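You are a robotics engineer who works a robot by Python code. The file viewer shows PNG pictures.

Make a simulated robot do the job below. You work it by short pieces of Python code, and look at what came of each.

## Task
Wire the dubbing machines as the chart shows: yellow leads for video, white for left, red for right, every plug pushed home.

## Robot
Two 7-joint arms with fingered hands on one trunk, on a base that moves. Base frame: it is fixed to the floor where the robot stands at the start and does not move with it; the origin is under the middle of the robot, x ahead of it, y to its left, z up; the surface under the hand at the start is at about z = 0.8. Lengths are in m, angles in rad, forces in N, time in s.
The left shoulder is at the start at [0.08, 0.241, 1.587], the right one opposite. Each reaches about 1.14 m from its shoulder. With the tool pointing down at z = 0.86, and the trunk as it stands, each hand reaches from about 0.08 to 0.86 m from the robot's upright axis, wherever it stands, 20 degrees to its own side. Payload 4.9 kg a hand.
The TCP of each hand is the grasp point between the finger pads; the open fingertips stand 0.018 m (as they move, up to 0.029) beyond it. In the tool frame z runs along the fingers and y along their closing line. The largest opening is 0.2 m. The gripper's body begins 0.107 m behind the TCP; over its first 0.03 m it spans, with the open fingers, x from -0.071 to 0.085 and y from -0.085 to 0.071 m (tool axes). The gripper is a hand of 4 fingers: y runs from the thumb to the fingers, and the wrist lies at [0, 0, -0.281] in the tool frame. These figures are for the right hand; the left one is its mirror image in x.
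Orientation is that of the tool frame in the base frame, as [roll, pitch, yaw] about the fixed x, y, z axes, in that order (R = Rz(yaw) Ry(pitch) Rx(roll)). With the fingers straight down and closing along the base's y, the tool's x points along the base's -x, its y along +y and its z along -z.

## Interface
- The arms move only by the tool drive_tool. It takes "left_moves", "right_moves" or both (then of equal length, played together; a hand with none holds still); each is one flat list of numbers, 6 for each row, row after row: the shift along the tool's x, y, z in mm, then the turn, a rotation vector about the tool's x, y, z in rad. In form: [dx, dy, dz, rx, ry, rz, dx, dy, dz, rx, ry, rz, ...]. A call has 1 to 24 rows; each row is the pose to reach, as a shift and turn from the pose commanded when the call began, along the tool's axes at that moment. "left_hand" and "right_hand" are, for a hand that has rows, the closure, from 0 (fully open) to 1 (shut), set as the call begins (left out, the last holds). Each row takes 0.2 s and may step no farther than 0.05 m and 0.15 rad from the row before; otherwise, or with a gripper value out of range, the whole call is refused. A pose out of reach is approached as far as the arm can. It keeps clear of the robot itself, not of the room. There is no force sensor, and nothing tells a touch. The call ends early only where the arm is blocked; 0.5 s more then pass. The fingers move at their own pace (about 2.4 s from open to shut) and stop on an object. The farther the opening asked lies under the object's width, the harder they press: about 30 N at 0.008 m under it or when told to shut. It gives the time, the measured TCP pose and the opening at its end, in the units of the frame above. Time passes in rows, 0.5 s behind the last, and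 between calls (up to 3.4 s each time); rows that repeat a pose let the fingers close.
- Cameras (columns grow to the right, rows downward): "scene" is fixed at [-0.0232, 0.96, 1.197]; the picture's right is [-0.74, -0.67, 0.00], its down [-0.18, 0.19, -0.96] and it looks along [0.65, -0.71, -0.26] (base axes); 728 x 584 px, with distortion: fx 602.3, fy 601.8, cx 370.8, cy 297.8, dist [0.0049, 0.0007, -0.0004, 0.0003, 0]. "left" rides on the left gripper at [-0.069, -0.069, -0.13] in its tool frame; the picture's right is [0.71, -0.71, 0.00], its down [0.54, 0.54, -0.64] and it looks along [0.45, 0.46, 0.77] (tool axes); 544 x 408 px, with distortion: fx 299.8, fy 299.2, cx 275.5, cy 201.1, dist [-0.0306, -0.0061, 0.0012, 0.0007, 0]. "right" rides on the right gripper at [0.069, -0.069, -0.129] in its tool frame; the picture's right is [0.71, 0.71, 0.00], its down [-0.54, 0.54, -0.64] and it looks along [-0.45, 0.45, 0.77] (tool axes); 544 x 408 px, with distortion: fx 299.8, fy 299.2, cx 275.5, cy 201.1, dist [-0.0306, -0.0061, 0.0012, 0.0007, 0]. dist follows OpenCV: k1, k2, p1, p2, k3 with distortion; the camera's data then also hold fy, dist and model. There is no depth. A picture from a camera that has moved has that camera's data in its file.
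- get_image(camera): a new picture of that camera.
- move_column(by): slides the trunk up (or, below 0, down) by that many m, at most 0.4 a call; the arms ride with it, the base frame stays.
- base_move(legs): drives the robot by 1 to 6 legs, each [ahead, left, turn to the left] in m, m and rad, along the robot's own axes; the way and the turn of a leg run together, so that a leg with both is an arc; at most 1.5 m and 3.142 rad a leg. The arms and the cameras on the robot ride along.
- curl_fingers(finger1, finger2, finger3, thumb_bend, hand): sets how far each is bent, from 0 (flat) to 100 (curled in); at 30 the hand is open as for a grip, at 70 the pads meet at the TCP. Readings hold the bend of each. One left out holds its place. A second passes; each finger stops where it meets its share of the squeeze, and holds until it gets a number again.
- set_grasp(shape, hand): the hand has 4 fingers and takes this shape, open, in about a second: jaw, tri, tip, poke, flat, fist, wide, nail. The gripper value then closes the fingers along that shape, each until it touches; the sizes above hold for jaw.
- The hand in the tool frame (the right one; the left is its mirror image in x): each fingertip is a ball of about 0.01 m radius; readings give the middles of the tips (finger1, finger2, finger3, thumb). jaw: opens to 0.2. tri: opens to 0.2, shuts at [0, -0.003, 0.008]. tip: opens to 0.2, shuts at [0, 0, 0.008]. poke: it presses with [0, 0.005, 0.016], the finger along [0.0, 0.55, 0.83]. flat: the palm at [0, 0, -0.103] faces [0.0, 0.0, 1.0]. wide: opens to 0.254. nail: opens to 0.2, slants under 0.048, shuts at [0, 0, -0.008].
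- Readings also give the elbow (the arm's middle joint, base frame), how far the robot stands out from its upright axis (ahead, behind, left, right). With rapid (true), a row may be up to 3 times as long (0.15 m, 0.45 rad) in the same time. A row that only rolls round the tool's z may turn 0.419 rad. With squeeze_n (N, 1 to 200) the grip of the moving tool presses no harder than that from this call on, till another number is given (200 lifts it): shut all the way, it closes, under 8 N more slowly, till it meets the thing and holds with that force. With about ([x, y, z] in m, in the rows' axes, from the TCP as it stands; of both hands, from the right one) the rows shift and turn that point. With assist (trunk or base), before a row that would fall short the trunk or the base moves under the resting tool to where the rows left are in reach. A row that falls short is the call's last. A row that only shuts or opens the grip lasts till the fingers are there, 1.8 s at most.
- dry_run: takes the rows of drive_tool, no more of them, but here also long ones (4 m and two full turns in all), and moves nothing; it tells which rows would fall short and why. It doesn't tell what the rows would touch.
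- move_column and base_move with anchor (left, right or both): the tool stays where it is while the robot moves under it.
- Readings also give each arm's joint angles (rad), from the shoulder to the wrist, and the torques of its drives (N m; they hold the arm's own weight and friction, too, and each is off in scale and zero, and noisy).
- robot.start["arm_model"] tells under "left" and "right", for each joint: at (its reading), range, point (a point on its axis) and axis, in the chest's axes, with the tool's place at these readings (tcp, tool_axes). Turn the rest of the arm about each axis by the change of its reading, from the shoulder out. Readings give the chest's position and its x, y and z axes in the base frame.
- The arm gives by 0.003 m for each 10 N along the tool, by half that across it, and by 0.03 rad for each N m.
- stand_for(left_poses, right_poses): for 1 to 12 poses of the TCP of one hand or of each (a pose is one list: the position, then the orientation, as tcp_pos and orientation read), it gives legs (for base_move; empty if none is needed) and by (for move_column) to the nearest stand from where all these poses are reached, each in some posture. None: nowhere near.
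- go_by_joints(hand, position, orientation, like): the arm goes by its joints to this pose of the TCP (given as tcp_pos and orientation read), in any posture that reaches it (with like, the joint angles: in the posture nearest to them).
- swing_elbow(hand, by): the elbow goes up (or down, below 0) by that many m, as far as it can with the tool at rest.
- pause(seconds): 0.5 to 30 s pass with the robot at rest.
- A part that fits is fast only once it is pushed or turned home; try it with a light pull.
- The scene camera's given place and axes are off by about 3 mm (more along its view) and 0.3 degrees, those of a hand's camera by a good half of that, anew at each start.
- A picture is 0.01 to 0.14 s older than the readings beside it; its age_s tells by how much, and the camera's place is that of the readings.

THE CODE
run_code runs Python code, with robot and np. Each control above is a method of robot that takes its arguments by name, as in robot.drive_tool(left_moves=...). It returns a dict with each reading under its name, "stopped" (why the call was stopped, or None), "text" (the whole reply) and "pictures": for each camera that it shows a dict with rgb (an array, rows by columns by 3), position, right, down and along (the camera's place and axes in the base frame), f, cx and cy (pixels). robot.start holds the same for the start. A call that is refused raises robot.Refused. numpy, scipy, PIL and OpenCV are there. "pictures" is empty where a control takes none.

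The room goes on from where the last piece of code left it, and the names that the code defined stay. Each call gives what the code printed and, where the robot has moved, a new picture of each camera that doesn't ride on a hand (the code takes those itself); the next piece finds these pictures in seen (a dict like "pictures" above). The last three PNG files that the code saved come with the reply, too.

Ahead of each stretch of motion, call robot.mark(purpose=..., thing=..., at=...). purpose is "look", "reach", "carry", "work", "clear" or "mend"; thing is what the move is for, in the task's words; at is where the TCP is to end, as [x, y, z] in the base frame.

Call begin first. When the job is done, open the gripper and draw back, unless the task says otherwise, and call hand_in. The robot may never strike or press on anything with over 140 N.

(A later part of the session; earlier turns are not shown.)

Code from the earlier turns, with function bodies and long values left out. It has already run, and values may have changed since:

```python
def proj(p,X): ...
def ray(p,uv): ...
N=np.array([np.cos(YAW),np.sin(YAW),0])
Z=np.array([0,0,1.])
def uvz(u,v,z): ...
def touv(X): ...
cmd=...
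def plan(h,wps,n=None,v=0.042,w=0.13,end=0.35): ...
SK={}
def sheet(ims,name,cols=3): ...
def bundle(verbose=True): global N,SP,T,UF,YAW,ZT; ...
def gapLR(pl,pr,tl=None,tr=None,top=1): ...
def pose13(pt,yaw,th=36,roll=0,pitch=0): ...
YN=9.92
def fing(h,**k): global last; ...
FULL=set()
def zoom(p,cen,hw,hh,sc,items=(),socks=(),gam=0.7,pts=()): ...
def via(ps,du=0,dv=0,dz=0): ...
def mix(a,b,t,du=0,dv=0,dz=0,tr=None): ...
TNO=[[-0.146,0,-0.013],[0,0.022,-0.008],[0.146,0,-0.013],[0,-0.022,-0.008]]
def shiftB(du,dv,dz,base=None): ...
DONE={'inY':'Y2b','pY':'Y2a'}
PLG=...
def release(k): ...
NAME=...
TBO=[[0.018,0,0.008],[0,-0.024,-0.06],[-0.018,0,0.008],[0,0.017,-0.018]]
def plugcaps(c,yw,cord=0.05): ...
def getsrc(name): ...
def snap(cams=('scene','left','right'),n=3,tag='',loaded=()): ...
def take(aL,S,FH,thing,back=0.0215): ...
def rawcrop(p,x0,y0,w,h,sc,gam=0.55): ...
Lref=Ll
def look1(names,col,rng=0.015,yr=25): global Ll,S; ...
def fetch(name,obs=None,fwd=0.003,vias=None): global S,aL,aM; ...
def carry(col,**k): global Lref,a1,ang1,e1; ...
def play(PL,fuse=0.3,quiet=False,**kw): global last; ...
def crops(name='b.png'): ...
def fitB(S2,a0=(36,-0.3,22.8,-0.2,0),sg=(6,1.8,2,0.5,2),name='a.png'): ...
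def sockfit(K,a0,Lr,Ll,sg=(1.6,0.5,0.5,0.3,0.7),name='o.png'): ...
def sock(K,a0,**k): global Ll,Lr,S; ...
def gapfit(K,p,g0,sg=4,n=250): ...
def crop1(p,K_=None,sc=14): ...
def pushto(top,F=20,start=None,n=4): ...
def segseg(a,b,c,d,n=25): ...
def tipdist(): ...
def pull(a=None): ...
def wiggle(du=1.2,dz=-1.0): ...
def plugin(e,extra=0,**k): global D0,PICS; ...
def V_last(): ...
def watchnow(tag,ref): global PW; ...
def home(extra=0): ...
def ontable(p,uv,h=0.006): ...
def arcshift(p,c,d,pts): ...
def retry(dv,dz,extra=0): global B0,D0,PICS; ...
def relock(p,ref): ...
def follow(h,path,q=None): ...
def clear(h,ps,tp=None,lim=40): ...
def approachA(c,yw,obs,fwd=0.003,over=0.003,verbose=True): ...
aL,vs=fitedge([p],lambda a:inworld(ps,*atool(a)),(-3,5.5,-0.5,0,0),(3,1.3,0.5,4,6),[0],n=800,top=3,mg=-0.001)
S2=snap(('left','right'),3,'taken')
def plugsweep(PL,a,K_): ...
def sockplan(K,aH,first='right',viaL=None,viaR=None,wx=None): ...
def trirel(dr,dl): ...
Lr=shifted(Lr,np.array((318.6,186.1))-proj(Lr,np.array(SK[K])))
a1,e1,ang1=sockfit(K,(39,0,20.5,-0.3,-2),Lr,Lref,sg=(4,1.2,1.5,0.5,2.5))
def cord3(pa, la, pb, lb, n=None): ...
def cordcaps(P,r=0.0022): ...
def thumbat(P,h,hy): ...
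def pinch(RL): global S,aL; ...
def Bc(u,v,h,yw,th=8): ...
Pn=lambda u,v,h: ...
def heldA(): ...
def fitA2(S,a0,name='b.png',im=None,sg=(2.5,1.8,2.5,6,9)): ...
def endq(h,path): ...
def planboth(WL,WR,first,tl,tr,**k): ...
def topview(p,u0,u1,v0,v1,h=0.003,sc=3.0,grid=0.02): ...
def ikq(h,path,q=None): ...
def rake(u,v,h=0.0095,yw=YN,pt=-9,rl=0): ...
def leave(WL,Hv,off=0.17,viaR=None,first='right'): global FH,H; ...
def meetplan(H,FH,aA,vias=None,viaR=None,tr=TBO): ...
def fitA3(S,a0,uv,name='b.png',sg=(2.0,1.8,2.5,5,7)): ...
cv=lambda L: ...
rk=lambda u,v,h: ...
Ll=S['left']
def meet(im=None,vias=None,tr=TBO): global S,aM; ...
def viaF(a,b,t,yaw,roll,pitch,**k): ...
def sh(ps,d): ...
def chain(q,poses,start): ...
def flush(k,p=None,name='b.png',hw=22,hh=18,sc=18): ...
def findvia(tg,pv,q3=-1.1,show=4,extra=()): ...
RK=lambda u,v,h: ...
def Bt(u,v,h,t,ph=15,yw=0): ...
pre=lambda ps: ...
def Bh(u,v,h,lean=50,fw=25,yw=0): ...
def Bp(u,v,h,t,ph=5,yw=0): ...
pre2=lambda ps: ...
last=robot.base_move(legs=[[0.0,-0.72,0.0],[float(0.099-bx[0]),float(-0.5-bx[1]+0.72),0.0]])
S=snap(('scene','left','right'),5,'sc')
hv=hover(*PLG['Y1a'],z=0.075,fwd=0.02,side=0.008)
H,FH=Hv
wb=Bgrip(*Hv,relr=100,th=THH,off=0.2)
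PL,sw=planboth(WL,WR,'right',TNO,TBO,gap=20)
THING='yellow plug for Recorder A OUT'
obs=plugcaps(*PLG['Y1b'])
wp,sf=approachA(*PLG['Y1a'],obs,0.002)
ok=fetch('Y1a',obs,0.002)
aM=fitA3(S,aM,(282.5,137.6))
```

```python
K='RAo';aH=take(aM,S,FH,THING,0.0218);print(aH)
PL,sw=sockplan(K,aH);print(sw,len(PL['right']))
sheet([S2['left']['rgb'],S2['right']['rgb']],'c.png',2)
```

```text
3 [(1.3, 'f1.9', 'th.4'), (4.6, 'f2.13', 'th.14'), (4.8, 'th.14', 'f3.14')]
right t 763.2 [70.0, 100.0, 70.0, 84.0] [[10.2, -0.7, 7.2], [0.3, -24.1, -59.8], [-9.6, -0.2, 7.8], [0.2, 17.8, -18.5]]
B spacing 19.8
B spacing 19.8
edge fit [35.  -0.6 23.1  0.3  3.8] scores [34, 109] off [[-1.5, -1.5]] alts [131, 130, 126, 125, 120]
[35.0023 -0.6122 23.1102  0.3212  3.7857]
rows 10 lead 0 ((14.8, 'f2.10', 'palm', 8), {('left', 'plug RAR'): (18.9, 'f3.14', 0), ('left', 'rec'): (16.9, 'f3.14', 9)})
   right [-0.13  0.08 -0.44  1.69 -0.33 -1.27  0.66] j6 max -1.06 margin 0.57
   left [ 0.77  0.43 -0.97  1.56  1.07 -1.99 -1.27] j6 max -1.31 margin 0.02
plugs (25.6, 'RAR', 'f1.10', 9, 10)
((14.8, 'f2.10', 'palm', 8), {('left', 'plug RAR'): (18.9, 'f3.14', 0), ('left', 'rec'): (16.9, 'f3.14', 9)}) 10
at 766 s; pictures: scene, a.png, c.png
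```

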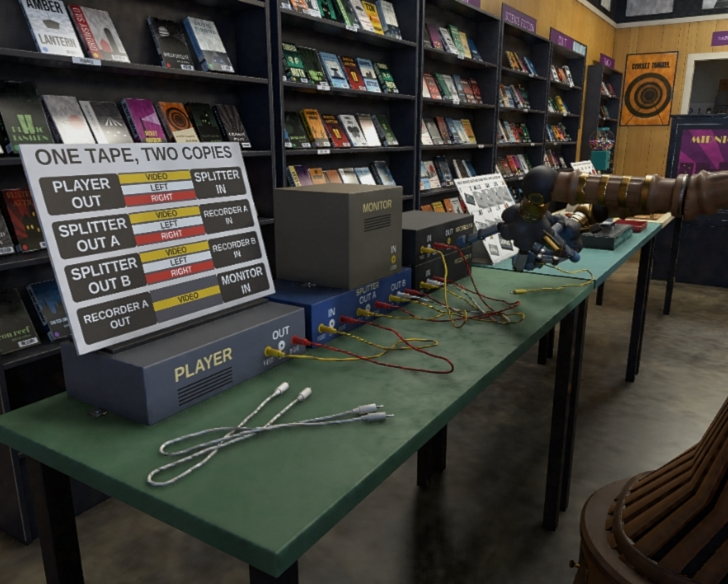

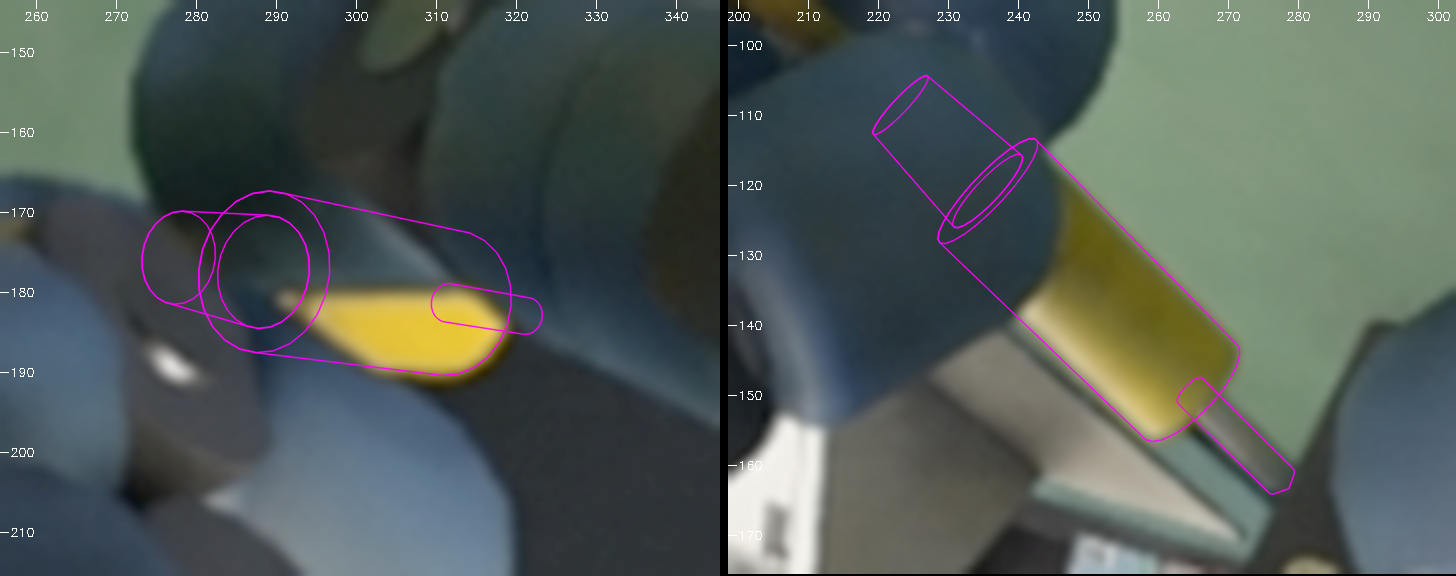

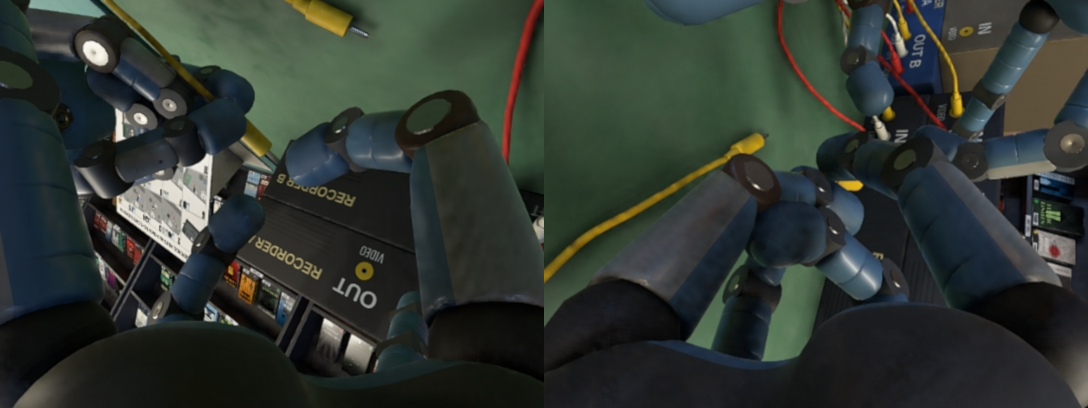

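```python
ok=carry('yellow');print(ok,np.round(last['left_joint angles'],2))
if ok: crops();sheet([Ll['rgb'],Lr['rgb']],'c.png',2)
```

```text
rows 10 lead 0 ((14.8, 'f2.10', 'palm', 8), {('left', 'plug RAR'): (18.9, 'f3.14', 0), ('left', 'rec'): (16.9, 'f3.14', 9)})
   right [-0.13  0.08 -0.44  1.69 -0.33 -1.27  0.66] j6 max -1.06 margin 0.57
   left [ 0.77  0.43 -0.97  1.56  1.07 -1.99 -1.27] j6 max -1.31 margin 0.02
plugs (25.6, 'RAR', 'f1.10', 9, 10)
B spacing 19.8
no sockets
right lock mm [ 0.  -0.9 -0.1] mrad [-0.1  0.  -0.4] [('RAW', [-0.1, 0.0])]
edge fit [34.2 -0.7 23.1  0.2  3.4] scores [20, 41] off [[0.2, -0.5]] alts [58, 57, 57]
pin tip - socket [-4.8 -0.4  1.1] (shift [-0.1  0.1 -0.2] ) yaw, pitch [-0.3  0.7]
True [ 0.77  0.4  -0.95  1.6   1.04 -2.01 -1.27]
socket px [325.  183.2] [377.6 280.5] tip px [321.9 184.1] [374.2 278.4]
at 769 s; pictures: scene, o.png, b.png, c.png
```

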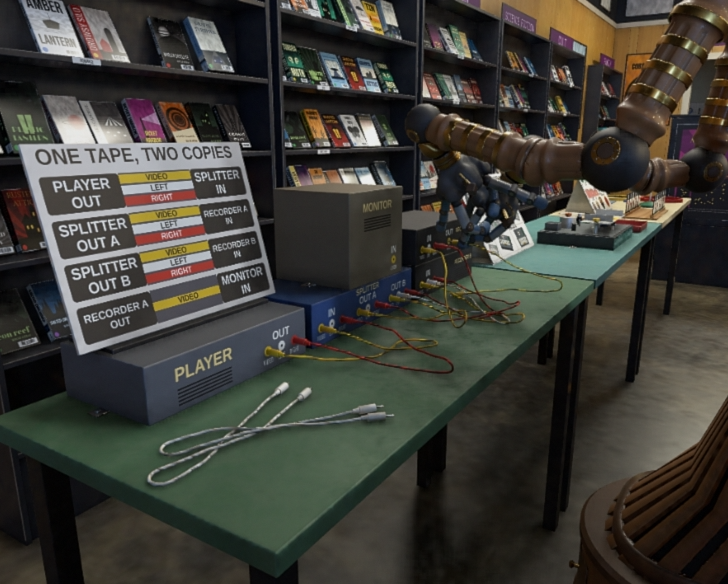

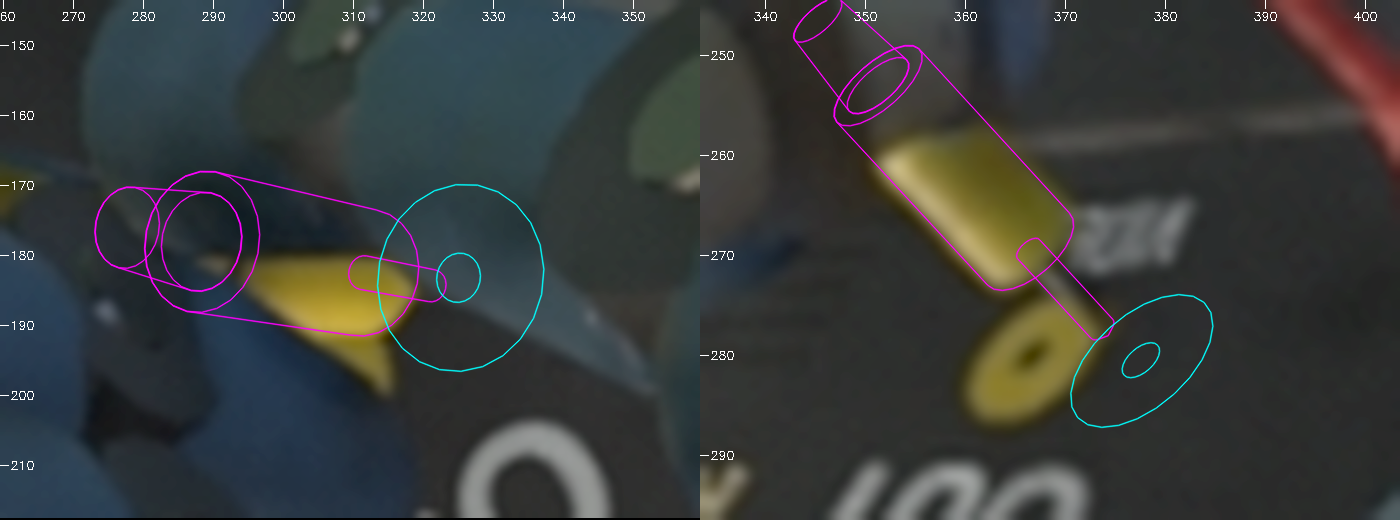

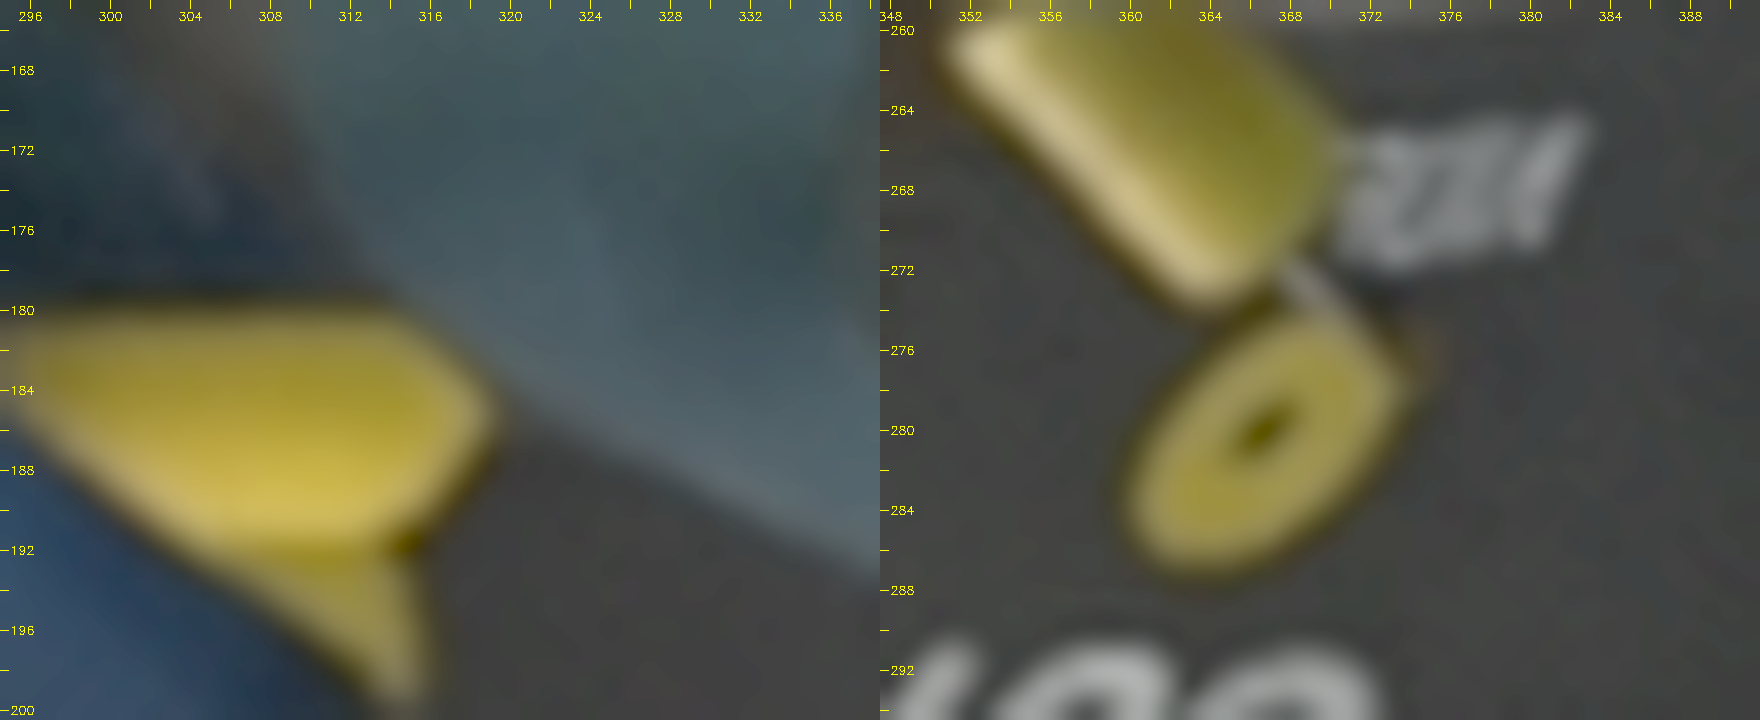

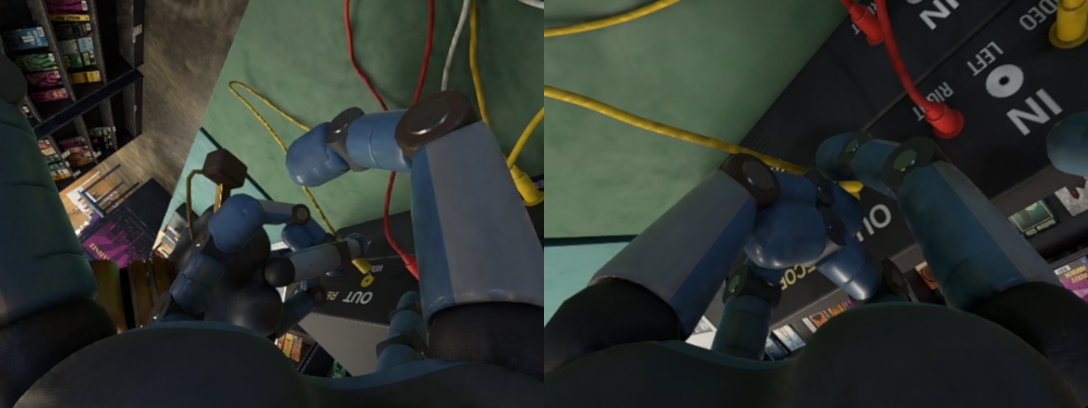

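```python
def facept(p,uv):
    d=ray(p,np.array(uv,float));return p['position']+(UF-p['position']@N)/(d@N)*d
Xa=facept(Lref,(366.65,280.0));print(touv(Xa))
p2=S2['left'];q=proj(p2,Xa);print(q)
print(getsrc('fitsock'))
sheet([zoom(p2,Xa,20,16,18,[],[Xa]),zoom(Lr,Xa,30,24,12,[],[Xa])],'b.png',2)
```

```text
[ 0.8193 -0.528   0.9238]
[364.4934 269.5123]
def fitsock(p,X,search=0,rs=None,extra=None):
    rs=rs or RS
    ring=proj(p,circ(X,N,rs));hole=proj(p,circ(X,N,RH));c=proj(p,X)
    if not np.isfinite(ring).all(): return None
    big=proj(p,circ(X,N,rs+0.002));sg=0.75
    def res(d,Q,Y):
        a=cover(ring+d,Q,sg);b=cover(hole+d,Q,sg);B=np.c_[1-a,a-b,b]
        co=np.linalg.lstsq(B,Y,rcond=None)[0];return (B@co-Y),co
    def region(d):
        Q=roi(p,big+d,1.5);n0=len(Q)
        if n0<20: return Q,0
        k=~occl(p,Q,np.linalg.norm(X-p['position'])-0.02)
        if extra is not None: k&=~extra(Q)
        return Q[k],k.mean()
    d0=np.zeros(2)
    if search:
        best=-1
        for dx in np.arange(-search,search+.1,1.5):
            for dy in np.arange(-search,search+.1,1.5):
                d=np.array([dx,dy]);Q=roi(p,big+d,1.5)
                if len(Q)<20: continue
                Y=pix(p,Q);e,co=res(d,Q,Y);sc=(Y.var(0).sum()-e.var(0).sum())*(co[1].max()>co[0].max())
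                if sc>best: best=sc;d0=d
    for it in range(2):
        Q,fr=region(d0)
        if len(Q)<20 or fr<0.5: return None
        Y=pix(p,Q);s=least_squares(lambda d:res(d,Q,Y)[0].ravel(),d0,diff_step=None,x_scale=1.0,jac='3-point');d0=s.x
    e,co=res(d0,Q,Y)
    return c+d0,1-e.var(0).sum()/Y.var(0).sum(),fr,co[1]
at 769 s; pictures: b.png
```

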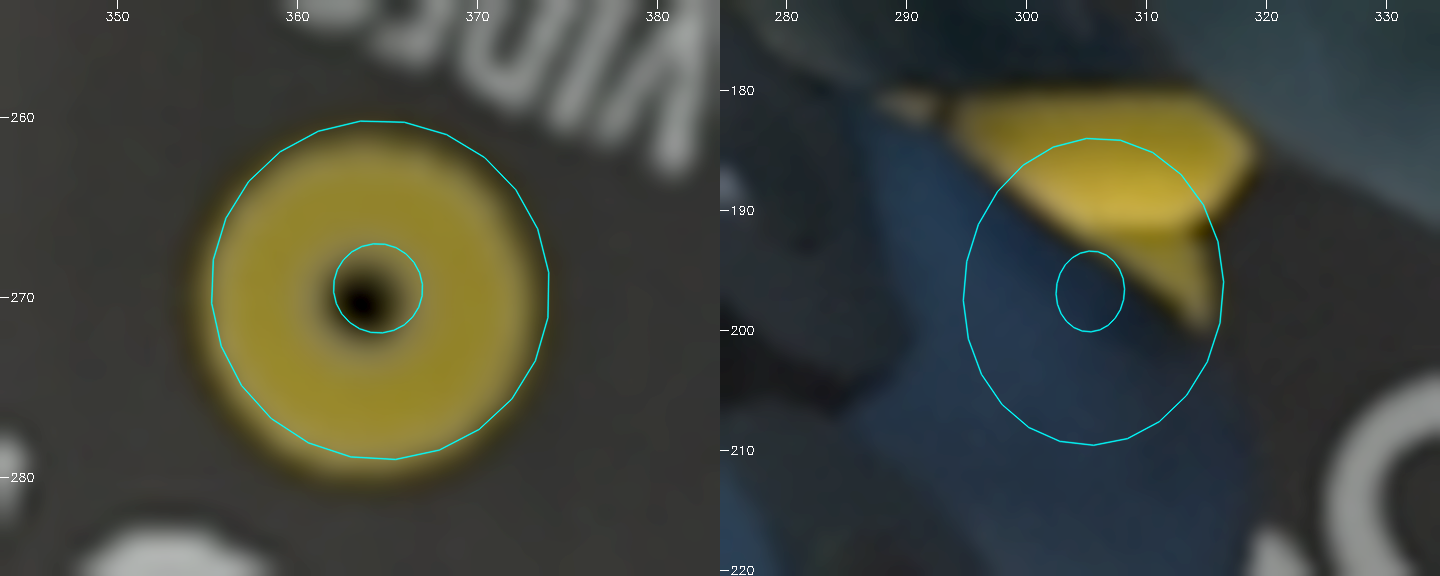

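```python
print(type(SK['RAo']));SK['RAo']=uvz(0.8192,-0.529,0.9247)
tg=shiftB(-0.5,-19.8,-0.6);robot.mark(purpose='carry',thing='yellow plug, to '+NAME[K],at=[float(x) for x in tg[0]])
play({'right':[mix(cmd['right'],tg,0.6,du=-0.001),tg]},quiet=True)
a1,e1,ang1=sock(K,a1);Lref=Ll;crops()
```

```text
<class 'numpy.ndarray'>
left lock mm [-0.3 -0.5  0.5] mrad [-0.8 -0.6 -1. ] [('RAo', [-0.2, 0.0])]
right lock mm [-0.1 -0.8 -0.6] mrad [-0.6  0.2 -0.3] [('RAW', [-0.1, -0.0])]
edge fit [33.8 -0.6 22.9 -0.   3.1] scores [24, 46] off [[-0.2, 0.1]] alts [68, 68, 68]
pin tip - socket [-5.3 -0.3  0. ] (shift [-0.  -0.   0.1] ) yaw, pitch [-0.6  1.1]
socket px [325.6 185.5] [366.5 280.2] tip px [321.6 185.1] [363.4 277.2]
at 770 s; pictures: scene, o.png, b.png
```

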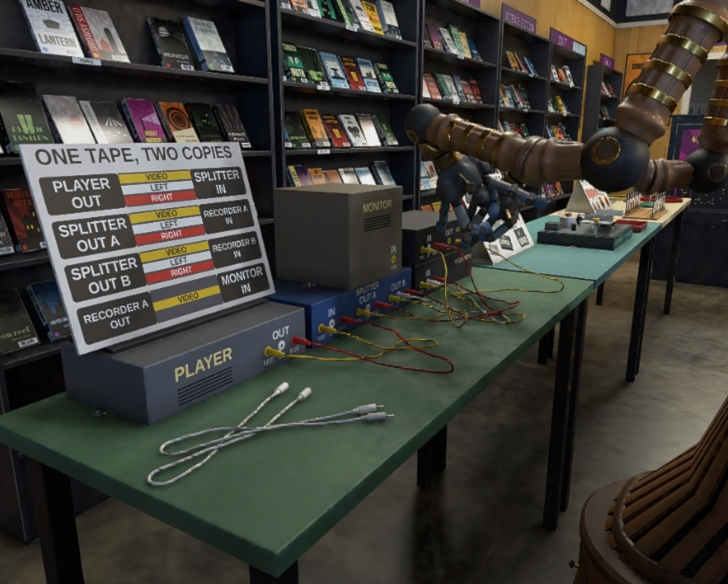

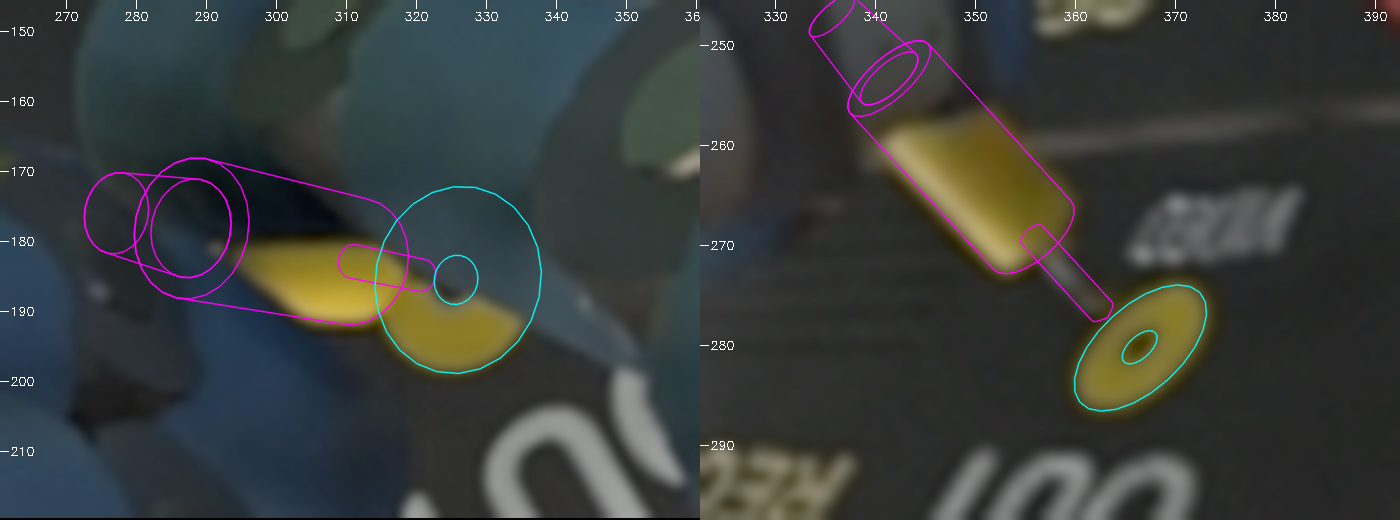

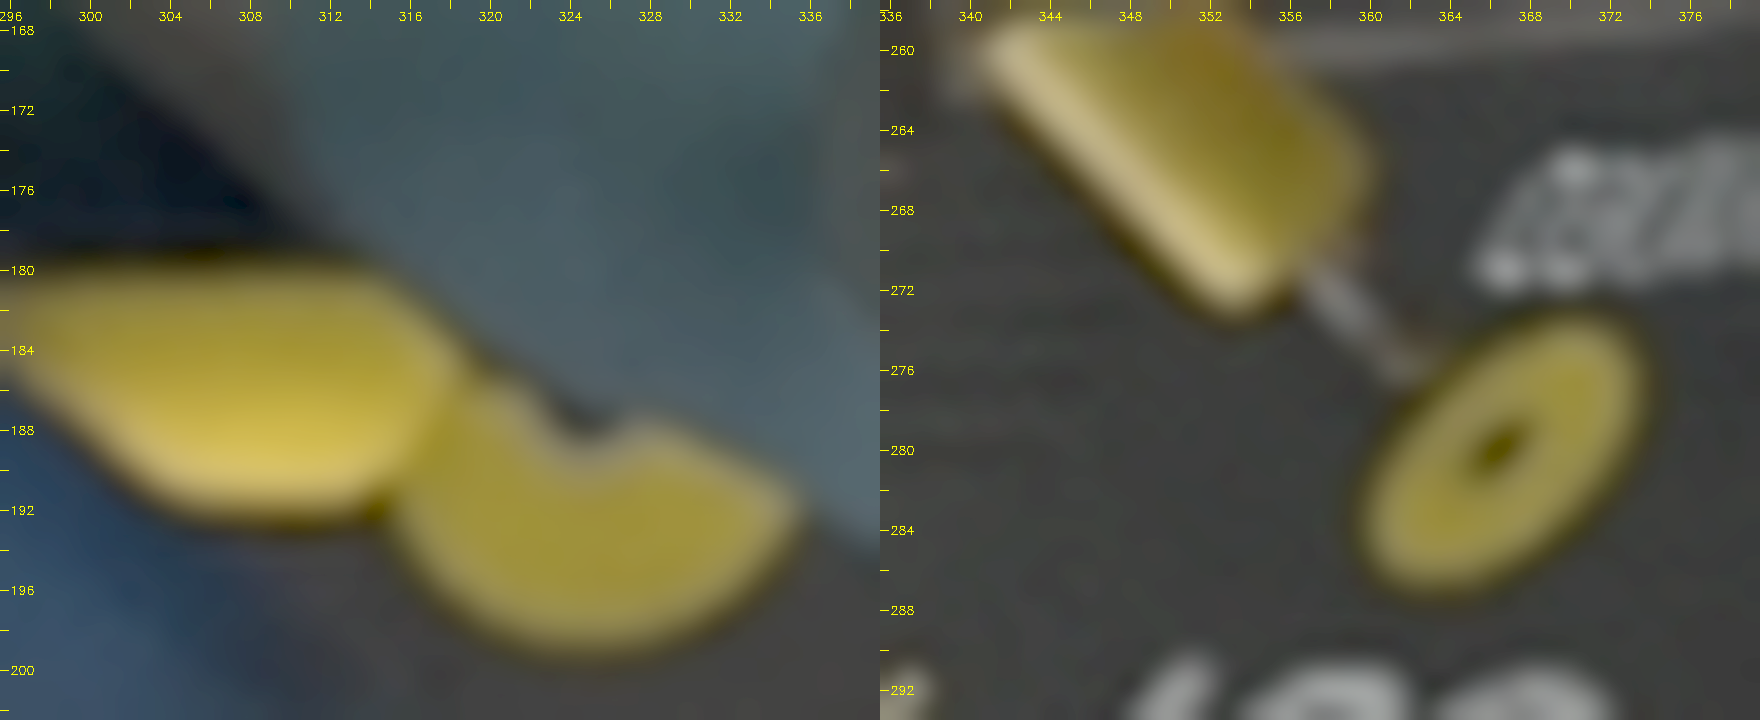

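```python
ok=plugin((-5.4,0.6,-0.6))
if ok: flush(K)
```

```text
force [1.4 0.3 0.2] tips from socket [-45.3  -0.5  -0.8] bent -1.2 apart 19.8
[shift 0.0 0.1] gap 10.4 yaw 1.6 pitch -0.9 scores [30, 30, 29, 29, 28, 29, 29, 31, 30, 35, 40, 42, 41, 39, 35, 30, 25] hole grey 37
top 30.3 give [-5.1  1.7 -3.8] force [16.7 -1.6  3.6] tips from socket [-30.2   0.2  -2.8] bent -4.2 apart 19.9
[shift -0.2 0.1] tips 30.2, home at 34.9
force [-5.4 -2.2  5.5] tips from socket [-33.4  -1.4  -0.1] bent 7.8 apart 19.0
[shift -0.8 -0.2] HOME, see picture
at 774 s; pictures: scene, o.png, b.png
```

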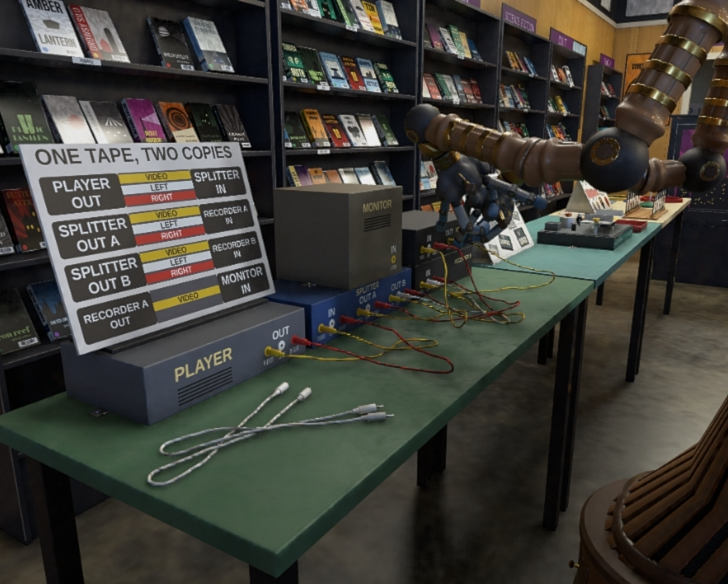

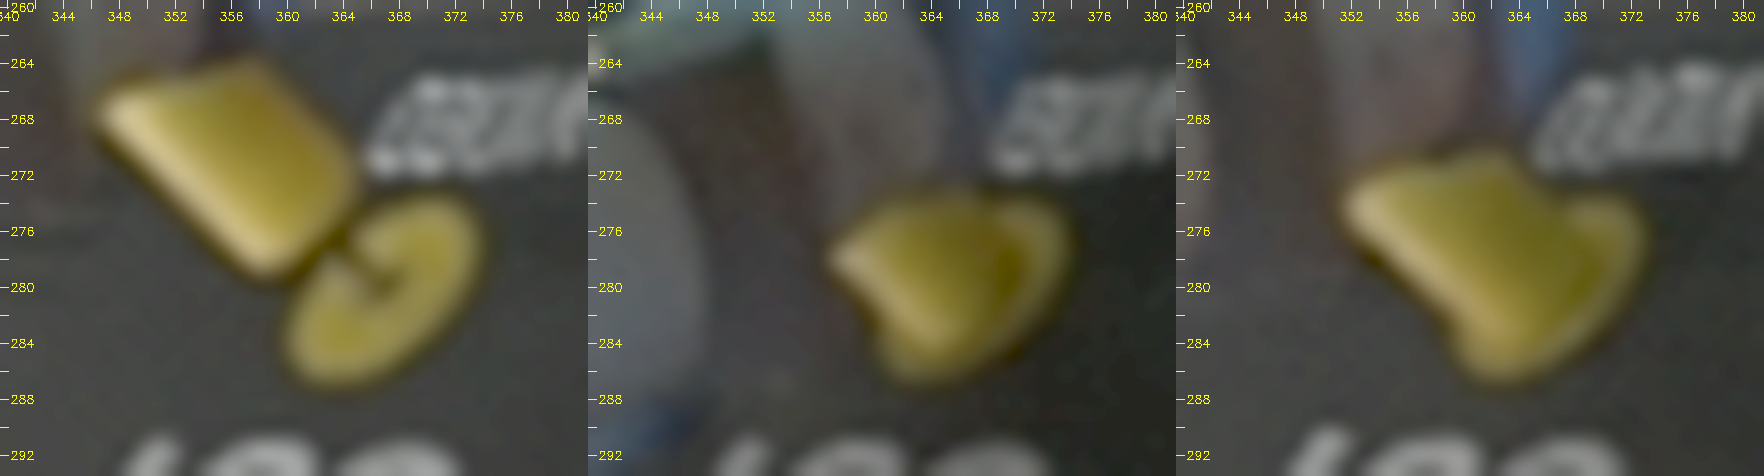

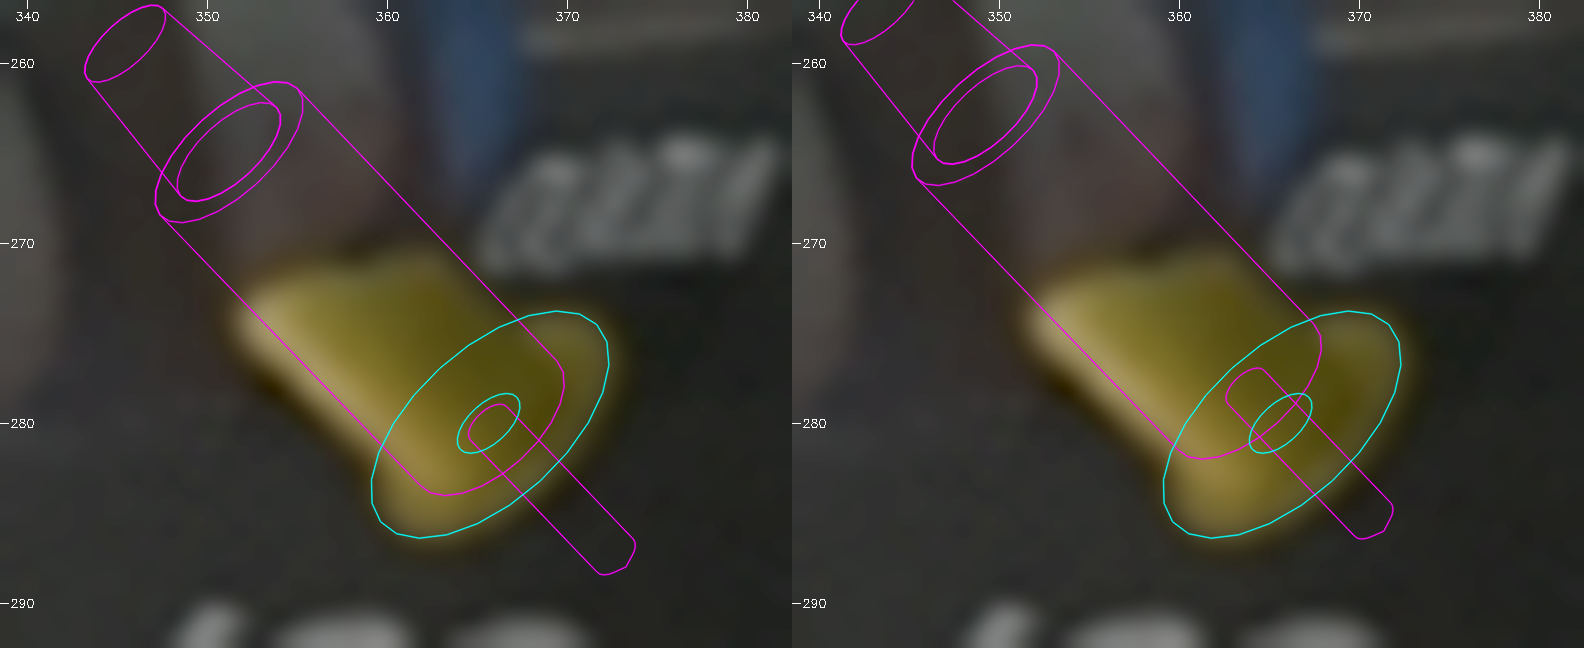

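```python
FULL.add(K);DONE[K]='Y1a'
S=snap(('scene','left','right'),5,'sc')
sheet([topview(S[c],0.48,0.82,-0.80,-0.36,0.005,1.35,0.05) for c in ('scene','left','right')],'a.png',3)
sheet([rawcrop(S['scene'],420,235,150,95,7),S['left']['rgb']],'b.png',2)
```

```text
at 774 s; pictures: a.png
```

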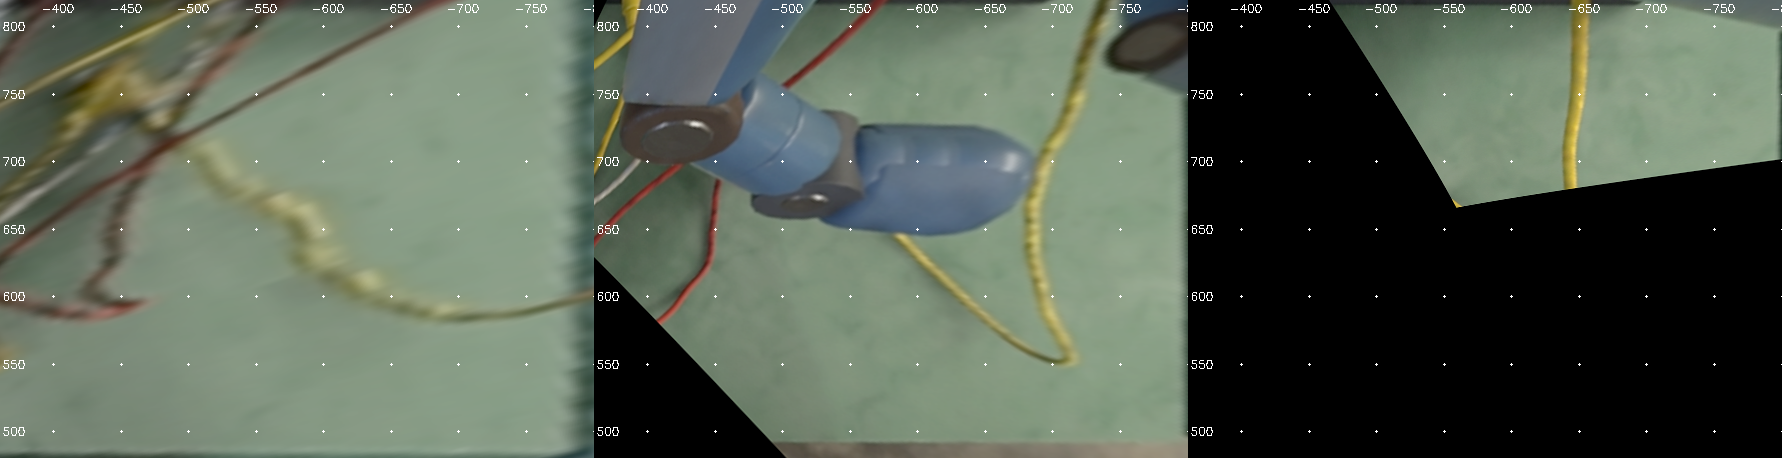

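```python
sheet([rawcrop(S['scene'],490,245,80,55,11),rawcrop(S['left'],220,70,110,110,6)],'c.png',2)
```

```text
at 774 s; pictures: c.png
```

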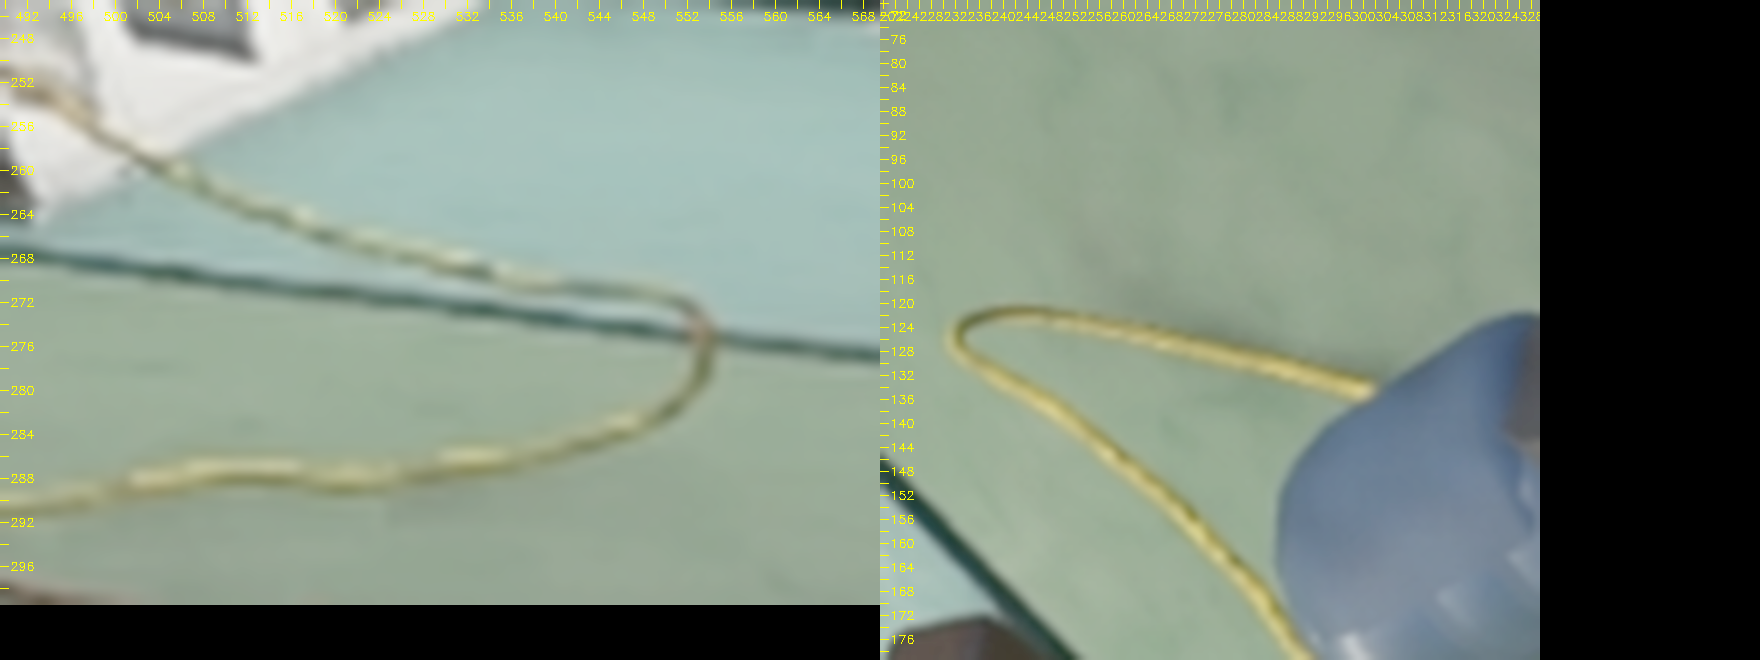

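```python
def cord4(pa,la,pb,lb,hmax=0.13):
    lb=np.array(lb,float);Q=np.vstack([lb[i]+(lb[i+1]-lb[i])*np.linspace(0,1,30)[:,None] for i in range(len(lb)-1)]);out=[]
    for uv in la:
        P=np.array([ontable(pa,uv,h) for h in np.arange(0,hmax,0.0005)]);d=np.linalg.norm(proj(pb,P)[:,None]-Q[None],axis=2).min(1);i=d.argmin();out.append(P[i]);print(np.round(touv(P[i])-[0,0,ZT],4),'%.1f px'%d[i])
    return np.array(out)
CP=cord4(S['left'],[(232,126.2),(237.8,131.2),(247,136.5),(259.5,146.2),(271.2,156.2),(283.7,170.3)],S['scene'],[(553.6,277),(553.4,275),(551.3,271.8),(544,270.7),(536.8,269.6),(525.9,267.2),(516.8,264.5),(505.9,260.4),(495.9,254)])
print([np.round(touv(ontable(S['left'],p,0.002)),3) for p in [(262,124.5),(280,129.2),(300,134.2)]],[np.round(touv(ontable(S['scene'],p,0.002)),3) for p in [(533,286),(520,288),(500,289)]])
```

```text
[ 0.5651 -0.6378  0.0485] 0.0 px
[ 0.5774 -0.6306  0.0515] 0.1 px
[ 0.5939 -0.6155  0.0555] 0.0 px
[ 0.6171 -0.5993  0.0615] 0.1 px
[ 0.6383 -0.5832  0.069 ] 0.1 px
[ 0.6625 -0.568   0.0795] 0.0 px
[array([ 0.592, -0.644,  0.801]), array([ 0.618, -0.618,  0.801]), array([ 0.644, -0.59 ,  0.801])] [array([ 0.614, -0.645,  0.801]), array([ 0.637, -0.604,  0.801]), array([ 0.679, -0.564,  0.801])]
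at 774 s; pictures: none, as the robot has not moved
```

```python
PC=uvz(0.586,-0.622,ZT+0.0535);c1=cmd['right']
hvB=pose13(PC+uvz(-0.006,-0.004,0.032),YN+35,25)
W=[via(c1,du=-0.010,dz=0.016),mix(via(c1,du=-0.04,dz=0.04),via(hvB,dz=0.02),0.45),hvB];R_=plan('right',W,v=0.035,w=0.12)
print(len(R_),endq('right',R_),min(gapLR(cmd['left'],p,TNO,TBO)[0][0] for p in R_))
if min(gapLR(cmd['left'],p,TNO,TBO)[0][0] for p in R_)>10:
    release(K);robot.mark(purpose='reach',thing='yellow lead, to draw its free plug out from under the other leads',at=[float(x) for x in hvB[0]])
    play({'right':R_},fuse=0)
    S=snap(('scene','left','right'),5,'sc')
    sheet([zoom(S['left'],PC,60,50,7,pts=list(CP)),zoom(S['right'],PC,120,100,3.5 if False else 4,pts=list(CP))],'a.png',2)
    sheet([zoom(S['scene'],PC,60,40,10,pts=list(CP)),S['right']['rgb']],'c.png',2)
```

```text
9 (array([-0.0484, -0.3443, -0.087 ,  2.0513,  0.1715, -1.3228, -0.4863]), np.float64(-1.2909123788109775), np.float64(0.4980969619328093)) 23.3
right t 775.4 [67.0, 100.0, 67.0, 84.0] [[17.8, -0.2, 7.3], [-0.7, -24.2, -58.8], [-17.0, 0.0, 8.4], [0.0, 15.7, -15.3]]
right t 777.7 pinch uvz [ 0.5799 -0.6263  0.8835] err mm [-0.1 -0.3 -0.7] q [-0.04 -0.36 -0.1   2.06  0.17 -1.31 -0.49]
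at 778 s; pictures: scene, a.png
```

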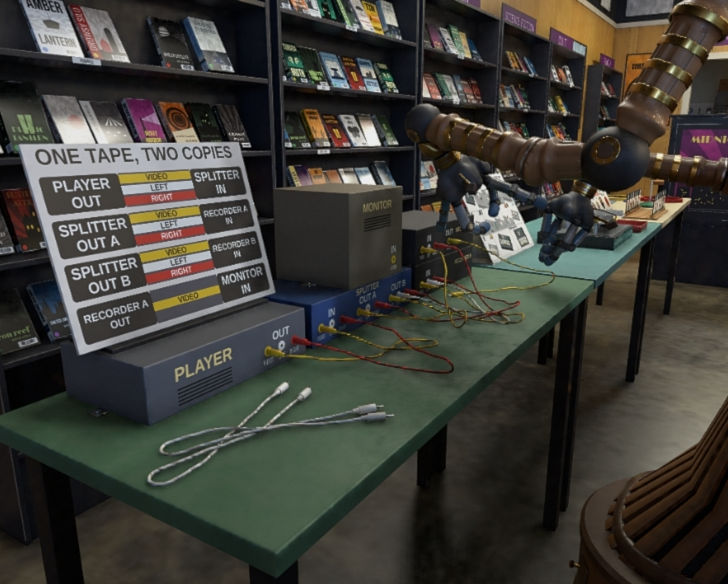

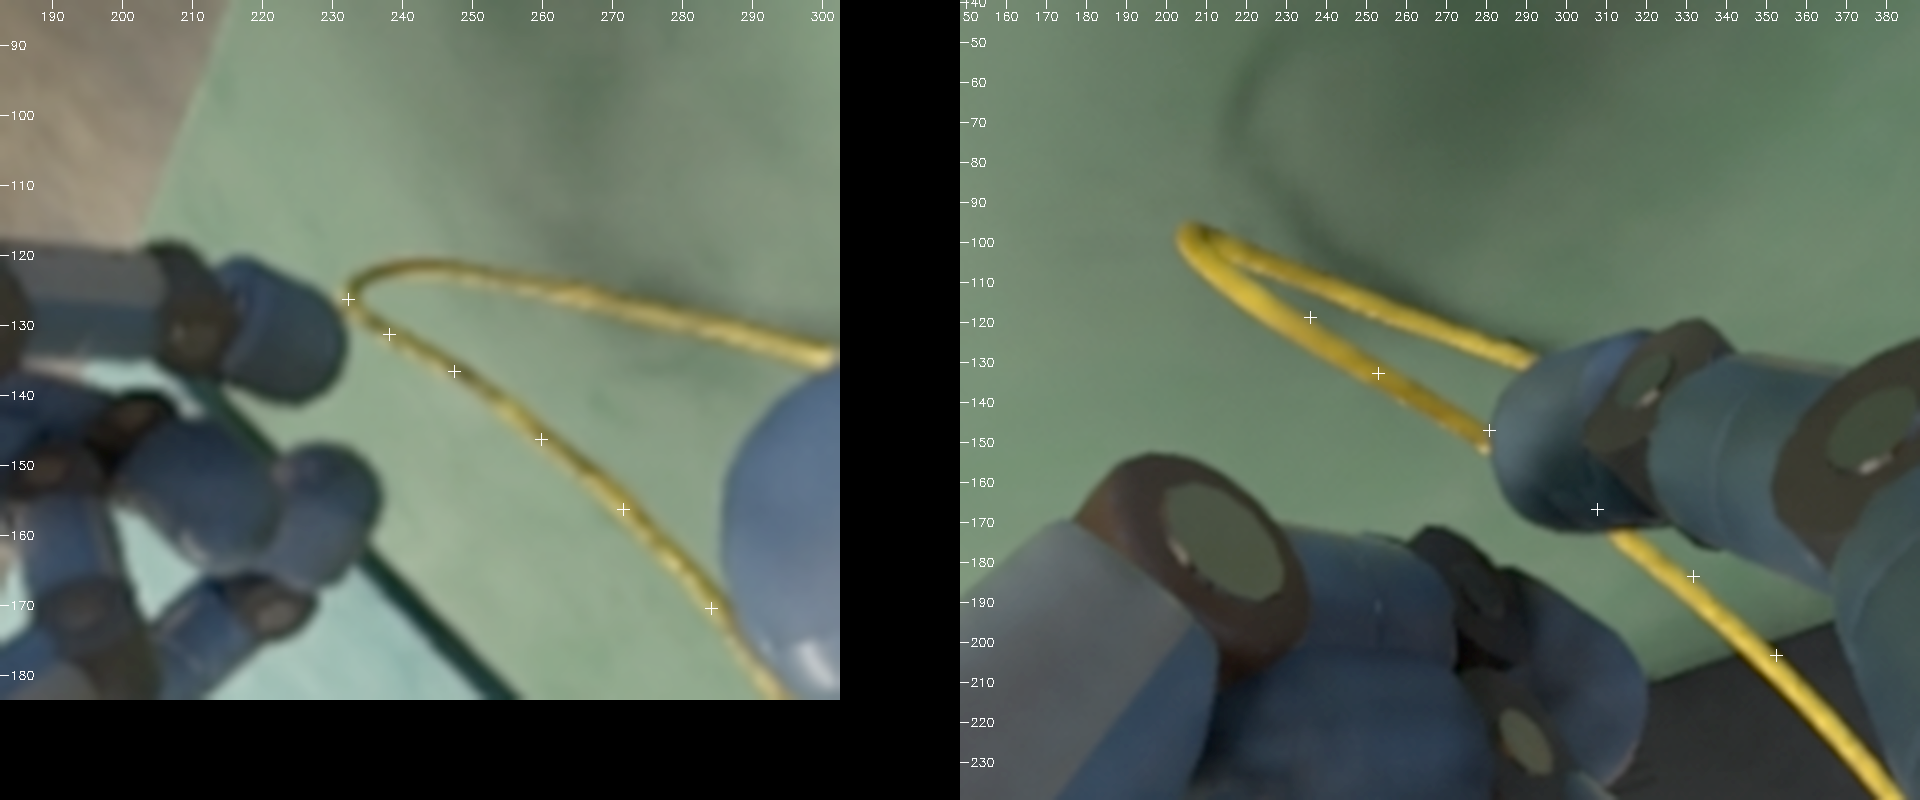

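```python
CP=cord4(S['right'],[(222,113),(240,126),(262,139),(280,151),(313,174.5)],S['left'],[(232,126.2),(234,128.8),(237.8,131.2),(247,136.5),(259.5,146.2),(271.2,156.2),(283.7,170.3)])
PC=CP[2];tg=pose13(PC+uvz(0,0,-0.001),YN+35,25)
robot.mark(purpose='reach',thing='yellow lead, to draw its free plug out from under the other leads',at=[float(x) for x in tg[0]])
if np.linalg.norm(PC-uvz(0.583,-0.625,ZT+0.053))<0.012:
    play({'right':[(tg[0]+0.018*Z,tg[1]),(tg[0]+0.006*Z,tg[1]),tg]},fuse=0);fing('right',finger1=75,finger3=75)
    S=snap(('left','right'),3,'sc');sheet([zoom(S['left'],PC,45,40,8),zoom(S['right'],PC,90,80,4)],'a.png',2)
```

```text
[ 0.5624 -0.6446  0.043 ] 1.1 px
[ 0.5699 -0.6369  0.05  ] 0.1 px
[ 0.5846 -0.6261  0.052 ] 0.0 px
[ 0.5987 -0.6163  0.0545] 0.1 px
[ 0.6275 -0.596   0.0625] 0.1 px
right t 778.8 pinch uvz [ 0.5861 -0.6256  0.8487] err mm [ 1.5  0.5 -1. ] q [-0.04 -0.35 -0.09  1.97  0.18 -1.23 -0.51]
right t 780.0 [71.0, 100.0, 70.0, 85.0] [[9.3, -0.2, 6.3], [-0.4, -23.9, -60.3], [-11.7, 0.2, 6.2], [-0.2, 17.4, -17.5]]
at 780 s; pictures: scene, a.png
```

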